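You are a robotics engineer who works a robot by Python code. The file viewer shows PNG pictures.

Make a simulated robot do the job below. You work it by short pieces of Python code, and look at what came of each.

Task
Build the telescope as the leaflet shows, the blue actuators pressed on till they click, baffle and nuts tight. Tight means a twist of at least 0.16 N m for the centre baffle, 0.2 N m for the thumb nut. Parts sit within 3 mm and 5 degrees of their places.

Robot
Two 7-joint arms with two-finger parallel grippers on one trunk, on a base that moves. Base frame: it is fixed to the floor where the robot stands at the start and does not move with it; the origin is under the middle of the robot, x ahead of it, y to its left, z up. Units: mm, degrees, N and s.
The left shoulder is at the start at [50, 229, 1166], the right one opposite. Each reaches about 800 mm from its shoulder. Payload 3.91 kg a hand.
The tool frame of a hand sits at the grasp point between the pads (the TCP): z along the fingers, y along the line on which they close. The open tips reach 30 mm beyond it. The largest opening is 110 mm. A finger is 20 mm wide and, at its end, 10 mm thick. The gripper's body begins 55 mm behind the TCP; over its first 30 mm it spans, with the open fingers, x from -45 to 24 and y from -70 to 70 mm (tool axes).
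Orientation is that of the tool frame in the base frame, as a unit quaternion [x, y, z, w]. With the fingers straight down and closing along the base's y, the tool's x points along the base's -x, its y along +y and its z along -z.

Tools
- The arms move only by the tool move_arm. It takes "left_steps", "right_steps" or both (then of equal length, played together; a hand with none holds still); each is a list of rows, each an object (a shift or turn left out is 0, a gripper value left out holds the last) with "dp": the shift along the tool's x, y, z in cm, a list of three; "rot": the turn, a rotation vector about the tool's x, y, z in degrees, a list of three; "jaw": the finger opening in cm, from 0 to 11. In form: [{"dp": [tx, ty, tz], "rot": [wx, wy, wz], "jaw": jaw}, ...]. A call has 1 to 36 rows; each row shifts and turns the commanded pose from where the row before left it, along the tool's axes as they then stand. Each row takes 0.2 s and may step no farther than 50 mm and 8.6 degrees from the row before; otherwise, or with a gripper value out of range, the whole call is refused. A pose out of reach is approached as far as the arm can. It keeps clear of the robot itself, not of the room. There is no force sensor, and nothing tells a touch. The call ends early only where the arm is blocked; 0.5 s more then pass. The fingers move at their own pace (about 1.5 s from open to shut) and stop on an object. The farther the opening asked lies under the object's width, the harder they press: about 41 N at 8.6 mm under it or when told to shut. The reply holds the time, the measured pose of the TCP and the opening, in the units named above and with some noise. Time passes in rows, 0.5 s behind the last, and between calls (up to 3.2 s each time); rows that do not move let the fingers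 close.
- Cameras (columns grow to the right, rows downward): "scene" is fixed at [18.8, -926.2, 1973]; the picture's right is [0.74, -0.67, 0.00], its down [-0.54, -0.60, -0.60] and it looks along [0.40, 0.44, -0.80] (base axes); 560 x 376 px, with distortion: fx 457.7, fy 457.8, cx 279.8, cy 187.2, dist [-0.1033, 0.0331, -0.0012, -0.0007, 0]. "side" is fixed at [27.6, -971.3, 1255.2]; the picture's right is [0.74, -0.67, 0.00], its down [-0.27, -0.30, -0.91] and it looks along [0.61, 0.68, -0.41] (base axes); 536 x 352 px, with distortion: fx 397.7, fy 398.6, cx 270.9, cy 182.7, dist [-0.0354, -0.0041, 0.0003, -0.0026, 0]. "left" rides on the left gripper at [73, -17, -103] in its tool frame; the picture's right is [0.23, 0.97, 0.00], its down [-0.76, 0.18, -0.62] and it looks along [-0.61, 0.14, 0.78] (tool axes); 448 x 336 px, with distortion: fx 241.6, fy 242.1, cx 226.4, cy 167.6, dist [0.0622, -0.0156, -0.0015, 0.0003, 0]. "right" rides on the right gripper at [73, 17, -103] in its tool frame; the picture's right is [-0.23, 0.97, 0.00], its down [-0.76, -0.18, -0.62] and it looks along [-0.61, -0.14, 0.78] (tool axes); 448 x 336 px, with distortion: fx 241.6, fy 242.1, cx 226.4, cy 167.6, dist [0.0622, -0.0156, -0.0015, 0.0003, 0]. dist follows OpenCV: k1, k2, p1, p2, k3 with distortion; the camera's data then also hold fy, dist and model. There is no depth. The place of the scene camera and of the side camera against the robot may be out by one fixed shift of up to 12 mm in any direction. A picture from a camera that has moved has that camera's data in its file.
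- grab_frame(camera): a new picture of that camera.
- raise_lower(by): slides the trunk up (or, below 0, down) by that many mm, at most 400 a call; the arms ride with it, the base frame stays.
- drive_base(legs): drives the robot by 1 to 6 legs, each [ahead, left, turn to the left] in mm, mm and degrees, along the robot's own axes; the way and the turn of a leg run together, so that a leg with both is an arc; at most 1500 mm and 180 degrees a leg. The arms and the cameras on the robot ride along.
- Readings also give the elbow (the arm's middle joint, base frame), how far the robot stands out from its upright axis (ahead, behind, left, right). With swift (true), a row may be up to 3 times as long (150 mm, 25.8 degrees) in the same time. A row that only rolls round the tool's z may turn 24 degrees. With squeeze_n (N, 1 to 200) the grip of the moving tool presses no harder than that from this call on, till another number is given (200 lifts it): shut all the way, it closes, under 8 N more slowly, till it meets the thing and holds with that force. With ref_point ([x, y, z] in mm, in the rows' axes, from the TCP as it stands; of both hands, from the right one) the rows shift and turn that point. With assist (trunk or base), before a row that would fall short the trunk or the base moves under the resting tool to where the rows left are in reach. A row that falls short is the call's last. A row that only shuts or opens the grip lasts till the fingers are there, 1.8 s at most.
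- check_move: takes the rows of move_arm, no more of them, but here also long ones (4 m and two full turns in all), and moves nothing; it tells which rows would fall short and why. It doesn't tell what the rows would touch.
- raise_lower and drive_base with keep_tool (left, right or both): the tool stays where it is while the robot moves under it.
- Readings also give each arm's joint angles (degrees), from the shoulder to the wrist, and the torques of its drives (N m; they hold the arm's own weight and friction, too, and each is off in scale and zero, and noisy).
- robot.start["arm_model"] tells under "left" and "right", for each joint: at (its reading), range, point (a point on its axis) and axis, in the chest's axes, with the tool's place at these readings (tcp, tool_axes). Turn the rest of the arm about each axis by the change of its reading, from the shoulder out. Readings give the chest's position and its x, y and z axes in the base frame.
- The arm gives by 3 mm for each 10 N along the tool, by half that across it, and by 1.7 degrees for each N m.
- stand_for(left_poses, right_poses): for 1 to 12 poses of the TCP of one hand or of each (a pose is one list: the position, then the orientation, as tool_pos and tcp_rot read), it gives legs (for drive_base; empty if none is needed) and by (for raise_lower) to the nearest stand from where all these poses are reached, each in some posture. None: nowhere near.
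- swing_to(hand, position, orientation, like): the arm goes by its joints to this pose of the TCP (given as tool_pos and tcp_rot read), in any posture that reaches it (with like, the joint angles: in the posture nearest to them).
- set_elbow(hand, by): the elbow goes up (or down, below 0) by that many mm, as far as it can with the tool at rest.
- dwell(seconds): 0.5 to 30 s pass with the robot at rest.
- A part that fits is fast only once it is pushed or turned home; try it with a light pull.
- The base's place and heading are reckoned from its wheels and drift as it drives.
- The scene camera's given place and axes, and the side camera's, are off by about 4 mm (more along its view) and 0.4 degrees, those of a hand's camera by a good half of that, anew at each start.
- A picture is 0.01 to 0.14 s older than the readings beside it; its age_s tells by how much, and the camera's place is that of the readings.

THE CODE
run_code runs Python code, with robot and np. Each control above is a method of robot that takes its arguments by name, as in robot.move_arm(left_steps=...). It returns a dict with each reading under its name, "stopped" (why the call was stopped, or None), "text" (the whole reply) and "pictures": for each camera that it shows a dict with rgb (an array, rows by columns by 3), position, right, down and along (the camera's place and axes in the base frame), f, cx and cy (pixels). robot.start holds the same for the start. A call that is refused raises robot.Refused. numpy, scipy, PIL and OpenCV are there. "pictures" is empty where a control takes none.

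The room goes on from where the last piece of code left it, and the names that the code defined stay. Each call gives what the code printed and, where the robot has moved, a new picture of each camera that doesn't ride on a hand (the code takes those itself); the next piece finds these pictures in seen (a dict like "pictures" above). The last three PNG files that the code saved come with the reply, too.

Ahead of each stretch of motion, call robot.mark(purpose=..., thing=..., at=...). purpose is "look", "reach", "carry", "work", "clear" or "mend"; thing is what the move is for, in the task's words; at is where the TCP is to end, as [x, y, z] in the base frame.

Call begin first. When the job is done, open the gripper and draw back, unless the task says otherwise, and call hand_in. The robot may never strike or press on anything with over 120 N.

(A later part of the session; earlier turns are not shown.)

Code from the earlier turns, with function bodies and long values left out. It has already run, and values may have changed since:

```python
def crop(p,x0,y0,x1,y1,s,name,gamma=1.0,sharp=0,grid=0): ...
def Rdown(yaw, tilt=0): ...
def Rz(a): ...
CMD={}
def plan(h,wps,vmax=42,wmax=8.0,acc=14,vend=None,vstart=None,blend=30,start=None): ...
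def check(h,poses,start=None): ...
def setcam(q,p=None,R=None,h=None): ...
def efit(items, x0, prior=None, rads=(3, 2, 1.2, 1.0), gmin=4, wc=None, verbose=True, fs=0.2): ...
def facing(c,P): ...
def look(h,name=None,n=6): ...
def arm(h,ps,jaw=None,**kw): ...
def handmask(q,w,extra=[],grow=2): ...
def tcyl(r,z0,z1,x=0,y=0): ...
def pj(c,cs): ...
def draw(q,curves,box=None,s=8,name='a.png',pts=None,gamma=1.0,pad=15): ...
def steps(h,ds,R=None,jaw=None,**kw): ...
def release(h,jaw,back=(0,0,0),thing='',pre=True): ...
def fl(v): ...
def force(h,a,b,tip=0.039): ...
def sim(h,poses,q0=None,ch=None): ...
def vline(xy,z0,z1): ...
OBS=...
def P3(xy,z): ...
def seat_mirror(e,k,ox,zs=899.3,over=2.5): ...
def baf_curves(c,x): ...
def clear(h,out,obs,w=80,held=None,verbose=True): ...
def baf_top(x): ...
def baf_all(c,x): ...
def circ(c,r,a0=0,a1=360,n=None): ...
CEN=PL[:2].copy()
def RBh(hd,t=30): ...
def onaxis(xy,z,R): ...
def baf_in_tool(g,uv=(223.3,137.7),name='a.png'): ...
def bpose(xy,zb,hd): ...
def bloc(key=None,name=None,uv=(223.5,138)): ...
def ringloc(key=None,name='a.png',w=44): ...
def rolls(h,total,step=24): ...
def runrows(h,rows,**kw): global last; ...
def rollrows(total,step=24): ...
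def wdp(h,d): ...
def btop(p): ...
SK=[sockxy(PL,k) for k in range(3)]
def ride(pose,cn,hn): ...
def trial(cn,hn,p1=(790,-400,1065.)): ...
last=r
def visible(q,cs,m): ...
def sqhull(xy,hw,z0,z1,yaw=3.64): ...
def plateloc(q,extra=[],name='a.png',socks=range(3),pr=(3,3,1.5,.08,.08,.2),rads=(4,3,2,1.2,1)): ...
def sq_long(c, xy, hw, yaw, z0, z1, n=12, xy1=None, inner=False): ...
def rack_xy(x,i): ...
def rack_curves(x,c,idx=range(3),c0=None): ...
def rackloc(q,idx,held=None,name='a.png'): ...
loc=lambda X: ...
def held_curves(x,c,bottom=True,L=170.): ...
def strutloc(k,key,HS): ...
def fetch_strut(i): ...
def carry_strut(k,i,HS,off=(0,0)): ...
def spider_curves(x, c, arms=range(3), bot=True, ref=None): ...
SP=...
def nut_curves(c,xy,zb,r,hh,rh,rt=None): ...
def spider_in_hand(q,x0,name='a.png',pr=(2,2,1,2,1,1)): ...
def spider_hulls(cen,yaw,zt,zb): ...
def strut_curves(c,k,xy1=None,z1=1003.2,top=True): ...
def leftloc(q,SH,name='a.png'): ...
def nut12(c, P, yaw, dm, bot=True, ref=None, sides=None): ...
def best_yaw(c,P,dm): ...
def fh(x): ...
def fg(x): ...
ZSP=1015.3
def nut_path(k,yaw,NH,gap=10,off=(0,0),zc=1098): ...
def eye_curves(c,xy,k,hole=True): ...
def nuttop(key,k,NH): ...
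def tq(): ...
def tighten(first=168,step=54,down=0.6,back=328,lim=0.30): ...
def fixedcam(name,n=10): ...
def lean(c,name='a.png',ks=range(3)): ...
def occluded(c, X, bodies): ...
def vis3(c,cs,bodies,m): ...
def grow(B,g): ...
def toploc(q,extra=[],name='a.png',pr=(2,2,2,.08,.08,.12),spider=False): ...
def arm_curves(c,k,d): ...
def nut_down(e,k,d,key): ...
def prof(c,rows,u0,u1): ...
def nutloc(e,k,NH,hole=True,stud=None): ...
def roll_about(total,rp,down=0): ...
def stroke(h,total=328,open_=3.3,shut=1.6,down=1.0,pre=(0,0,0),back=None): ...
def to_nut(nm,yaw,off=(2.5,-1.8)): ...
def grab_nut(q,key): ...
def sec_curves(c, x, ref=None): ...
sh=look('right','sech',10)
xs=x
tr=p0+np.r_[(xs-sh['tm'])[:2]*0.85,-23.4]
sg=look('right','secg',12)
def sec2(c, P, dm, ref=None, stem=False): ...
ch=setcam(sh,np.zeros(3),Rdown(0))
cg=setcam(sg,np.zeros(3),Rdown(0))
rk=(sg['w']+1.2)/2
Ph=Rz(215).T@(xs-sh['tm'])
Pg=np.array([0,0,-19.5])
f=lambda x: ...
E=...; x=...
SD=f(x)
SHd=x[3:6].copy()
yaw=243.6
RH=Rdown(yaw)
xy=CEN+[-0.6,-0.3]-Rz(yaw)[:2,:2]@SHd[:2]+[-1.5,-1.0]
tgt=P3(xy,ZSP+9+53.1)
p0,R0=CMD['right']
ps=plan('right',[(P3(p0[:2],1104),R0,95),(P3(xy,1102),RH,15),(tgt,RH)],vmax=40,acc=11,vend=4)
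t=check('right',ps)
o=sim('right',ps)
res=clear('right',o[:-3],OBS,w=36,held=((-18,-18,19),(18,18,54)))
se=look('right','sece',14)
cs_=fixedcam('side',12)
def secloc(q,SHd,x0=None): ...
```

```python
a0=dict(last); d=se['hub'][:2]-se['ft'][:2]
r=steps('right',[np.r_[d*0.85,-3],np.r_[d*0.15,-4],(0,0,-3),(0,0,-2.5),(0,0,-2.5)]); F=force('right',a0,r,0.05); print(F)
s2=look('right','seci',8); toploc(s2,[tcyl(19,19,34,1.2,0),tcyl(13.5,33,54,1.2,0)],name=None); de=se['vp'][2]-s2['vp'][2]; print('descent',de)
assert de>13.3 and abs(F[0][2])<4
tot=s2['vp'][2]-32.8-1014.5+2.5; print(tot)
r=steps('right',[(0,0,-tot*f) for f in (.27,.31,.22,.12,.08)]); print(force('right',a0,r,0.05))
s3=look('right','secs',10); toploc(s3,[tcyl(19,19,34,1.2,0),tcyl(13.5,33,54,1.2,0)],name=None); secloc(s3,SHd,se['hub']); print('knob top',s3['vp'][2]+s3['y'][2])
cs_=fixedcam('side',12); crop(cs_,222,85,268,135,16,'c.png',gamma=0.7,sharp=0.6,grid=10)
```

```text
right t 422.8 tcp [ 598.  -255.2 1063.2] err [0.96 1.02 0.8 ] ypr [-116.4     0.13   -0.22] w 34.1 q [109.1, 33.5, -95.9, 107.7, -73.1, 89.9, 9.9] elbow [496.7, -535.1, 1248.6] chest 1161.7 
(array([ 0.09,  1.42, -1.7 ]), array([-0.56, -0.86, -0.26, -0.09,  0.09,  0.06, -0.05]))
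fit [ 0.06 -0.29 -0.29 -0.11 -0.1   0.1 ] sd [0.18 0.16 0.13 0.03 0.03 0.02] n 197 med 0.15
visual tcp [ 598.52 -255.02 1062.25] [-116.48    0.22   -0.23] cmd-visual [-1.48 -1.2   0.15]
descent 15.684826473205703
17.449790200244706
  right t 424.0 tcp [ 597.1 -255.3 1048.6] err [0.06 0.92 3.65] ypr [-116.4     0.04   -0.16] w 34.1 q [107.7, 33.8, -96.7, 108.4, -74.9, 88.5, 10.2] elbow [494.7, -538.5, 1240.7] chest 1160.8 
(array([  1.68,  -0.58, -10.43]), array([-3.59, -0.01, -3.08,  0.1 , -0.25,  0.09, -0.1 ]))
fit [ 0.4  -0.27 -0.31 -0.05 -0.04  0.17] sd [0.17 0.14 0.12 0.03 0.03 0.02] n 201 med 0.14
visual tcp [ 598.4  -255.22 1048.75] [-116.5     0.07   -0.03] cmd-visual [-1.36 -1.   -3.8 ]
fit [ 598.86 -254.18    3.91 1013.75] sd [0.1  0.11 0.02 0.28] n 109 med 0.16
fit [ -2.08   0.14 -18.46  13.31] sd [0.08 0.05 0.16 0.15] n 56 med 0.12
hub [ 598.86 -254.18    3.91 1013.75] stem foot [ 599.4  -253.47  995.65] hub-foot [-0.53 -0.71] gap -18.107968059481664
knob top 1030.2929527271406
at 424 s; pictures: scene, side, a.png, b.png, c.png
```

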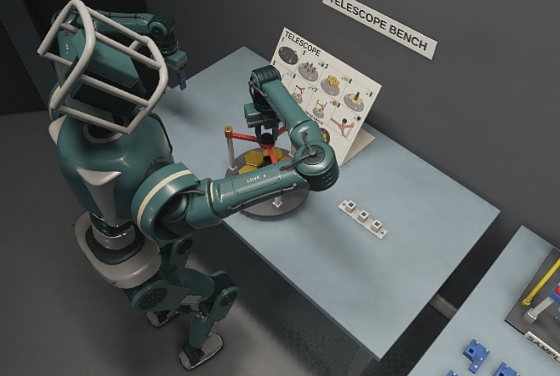

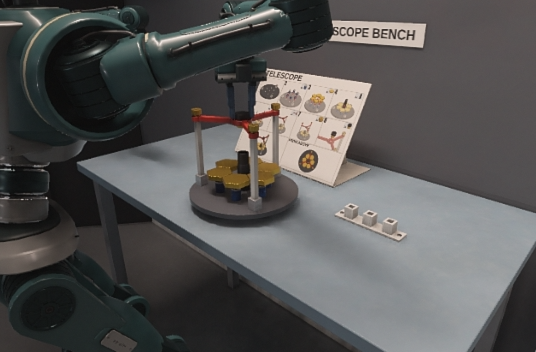

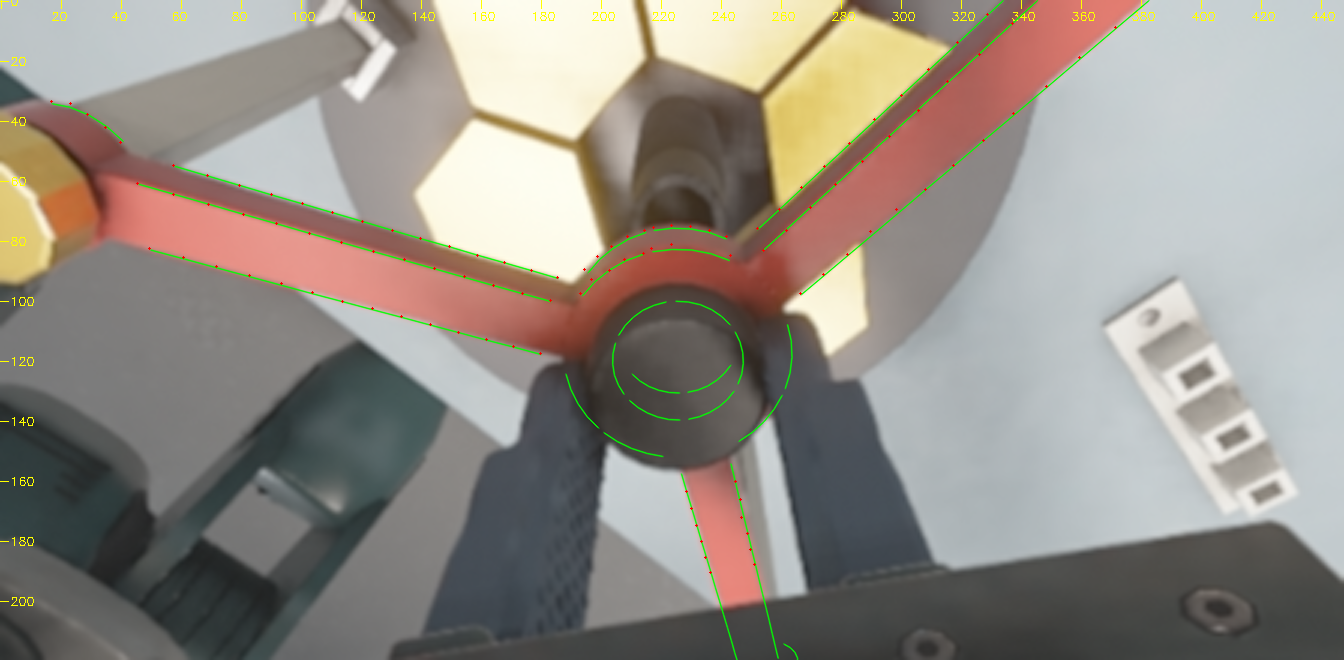

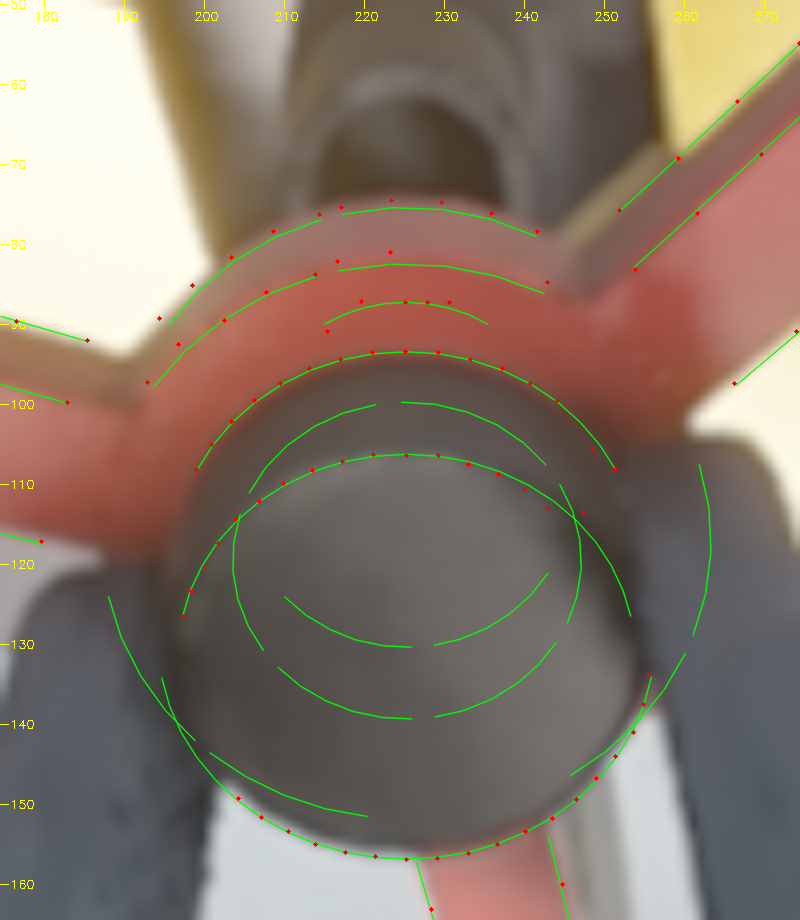

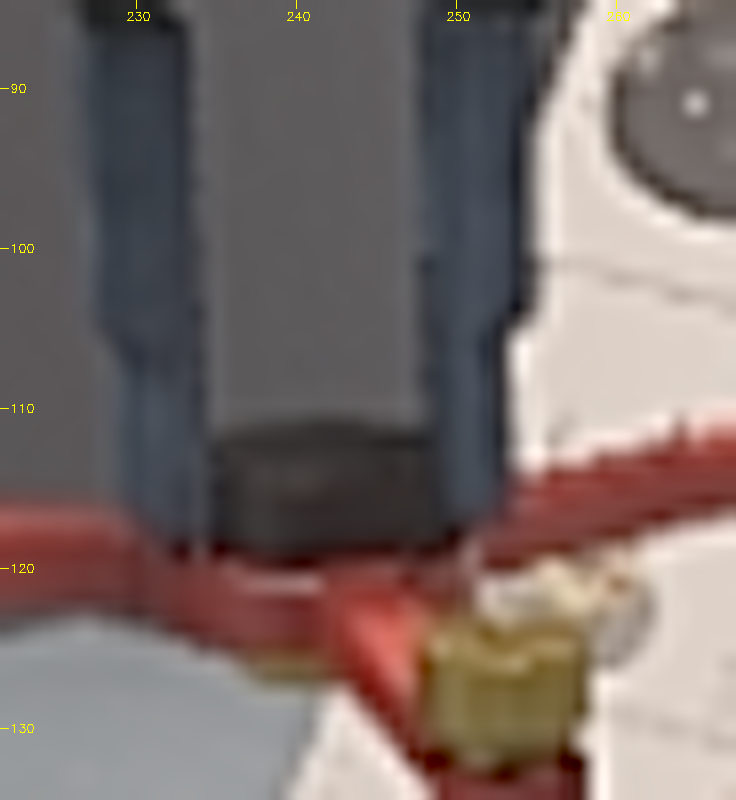

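```python
r=release('right',52,back=(0,0,3.5),thing='secondary')
p0,R0=CMD['right']; tgt=np.array([560,-520,1075.])
robot.mark(purpose='clear',thing='secondary',at=fl(tgt))
ps=plan('right',[(P3(p0[:2],1112),R0,30),(np.array([585,-400,1110.]),R0,60),(tgt,R0)],vmax=40,acc=12)
OBS['sec']=(vline(CEN,1000,1012),18)
t=check('right',ps); o=sim('right',ps); print(t,len(ps)); res=clear('right',o,OBS,w=52); print(np.round([p for p,R in ps]).astype(int).tolist())
assert t=='every row is in reach' and min(v[0] for v in res.values())>=5
r=arm('right',ps); r=robot.dwell(seconds=1.0); last=r
cs_=fixedcam('side',14); crop(cs_,180,92,305,232,7,'a.png',gamma=0.8,sharp=0.5); cc_=fixedcam('scene',14); crop(cc_,212,105,325,228,8,'b.png',gamma=0.8,sharp=0.5)
lean(cs_,None); lean(cc_,None)
```

```text
every row is in reach 12
{'struts': (45, 'fing', 5), 'leaflet': (273, 'fing', 0), 'baffle': (85, 'fing', 0), 'mirrors': (141, 'fing', 0), 'spider': (15, 'fing', 0), 'nuts': (49, 'fing', 5), 'sec': (12, 'fing', 0)} joint margins [ 56.  57.  51.  29.  85.  12. 146.] end q [113.  78. -96. 114. -79. 103. -26.] elbow [ 318. -682. 1192.]
[[597, -256, 1059], [597, -256, 1080], [596, -268, 1108], [593, -304, 1111], [590, -341, 1111], [586, -378, 1109], [581, -414, 1104], [575, -449, 1096], [569, -477, 1088], [565, -498, 1081], [562, -512, 1077], [560, -520, 1075]]
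  right t 427.7 tcp [ 561.3 -519.4 1077.4] err [1.3 0.6 2.4] ypr [-116.4     0.04   -0.16] w 52.1 q [111.7, 77.8, -94.3, 114.2, -78.6, 103.6, -25.8] elbow [320.1, -682.6, 1194.1] chest 1163.0 
0 dir [ 0.74 -0.68] foot, top offset [0.51 0.44 0.06]
1 dir [ 0.86 -0.52] foot, top offset [-0.18  1.2   0.02]
2 dir [ 0.78 -0.63] foot, top offset [ 0.41  1.6  -0.11]
0 dir [ 0.72 -0.7 ] foot, top offset [-0.5   1.19 -0.16]
1 dir [ 0.84 -0.54] foot, top offset [ 0.06  1.28 -0.06]
2 dir [ 0.75 -0.66] foot, top offset [1.26 1.72 0.07]
at 429 s; pictures: scene, side, a.png, b.png
```

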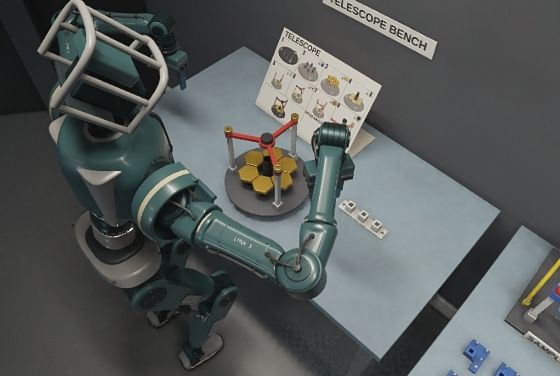

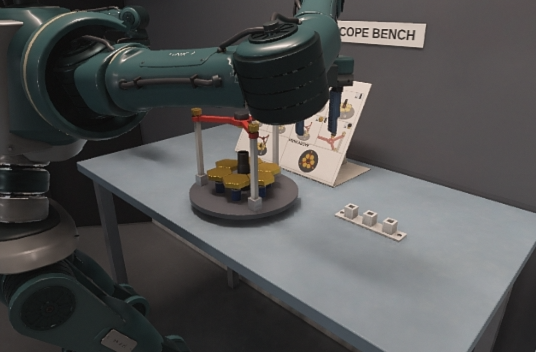

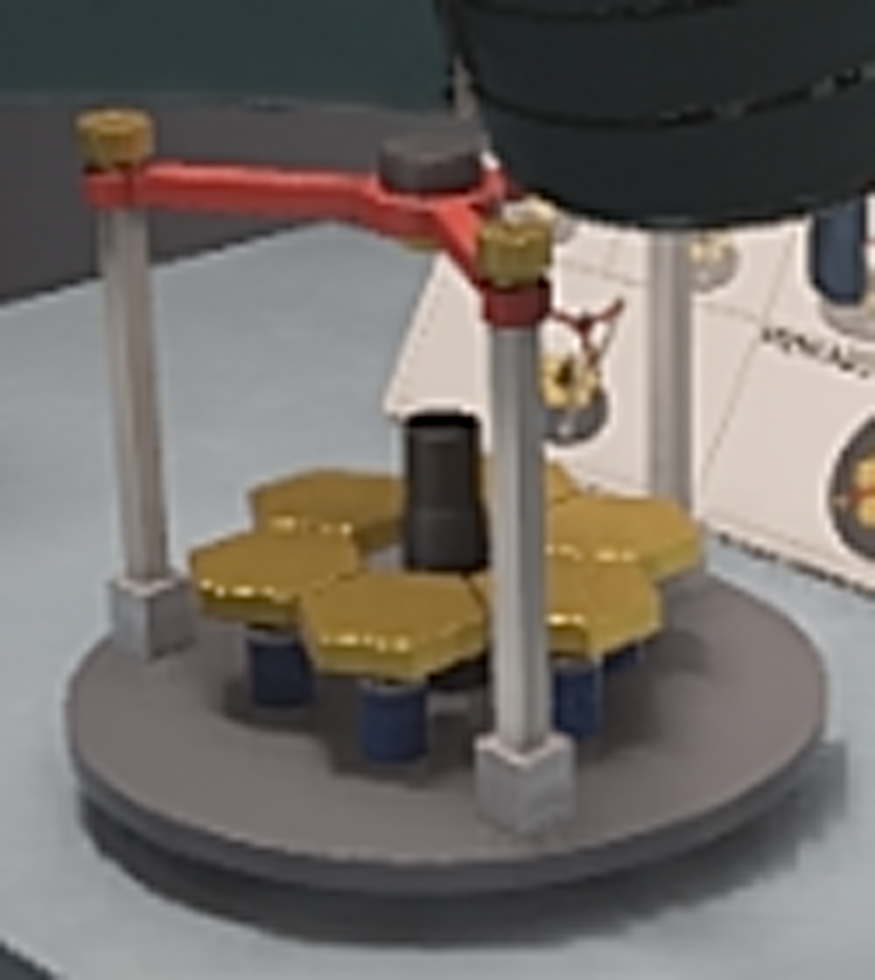

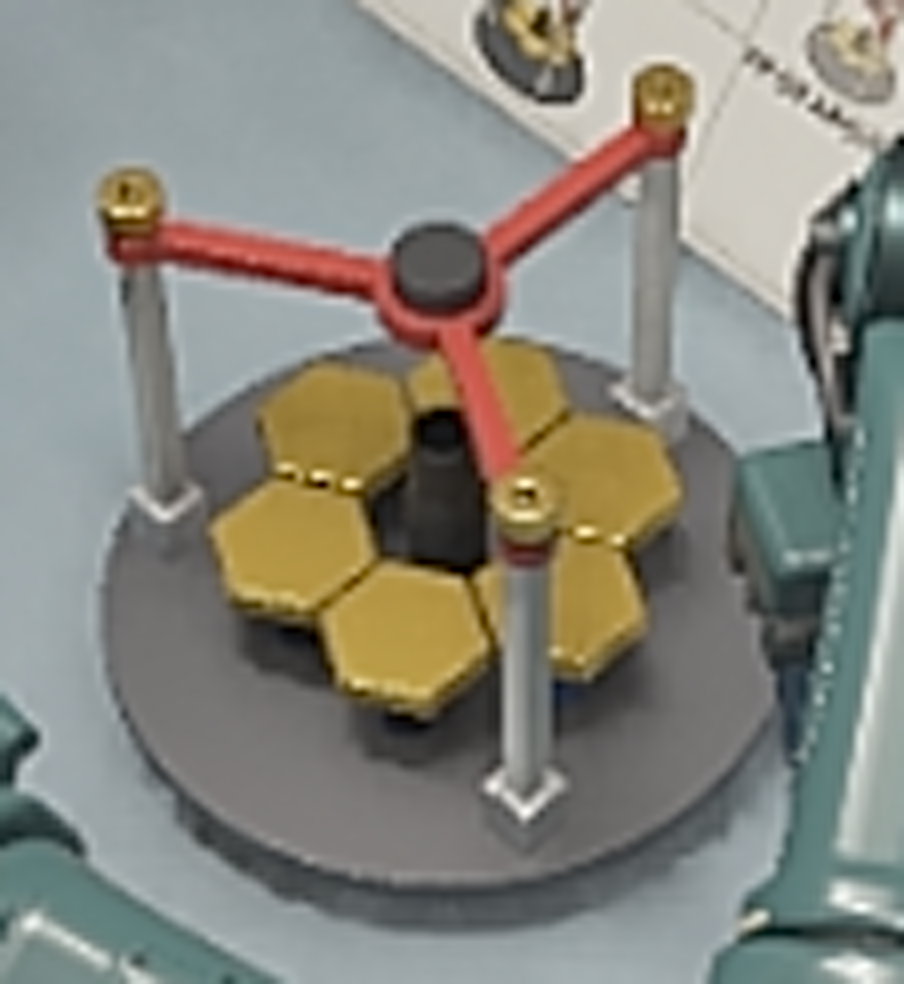

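Request:
hand_in()

```text
Handed in.
```

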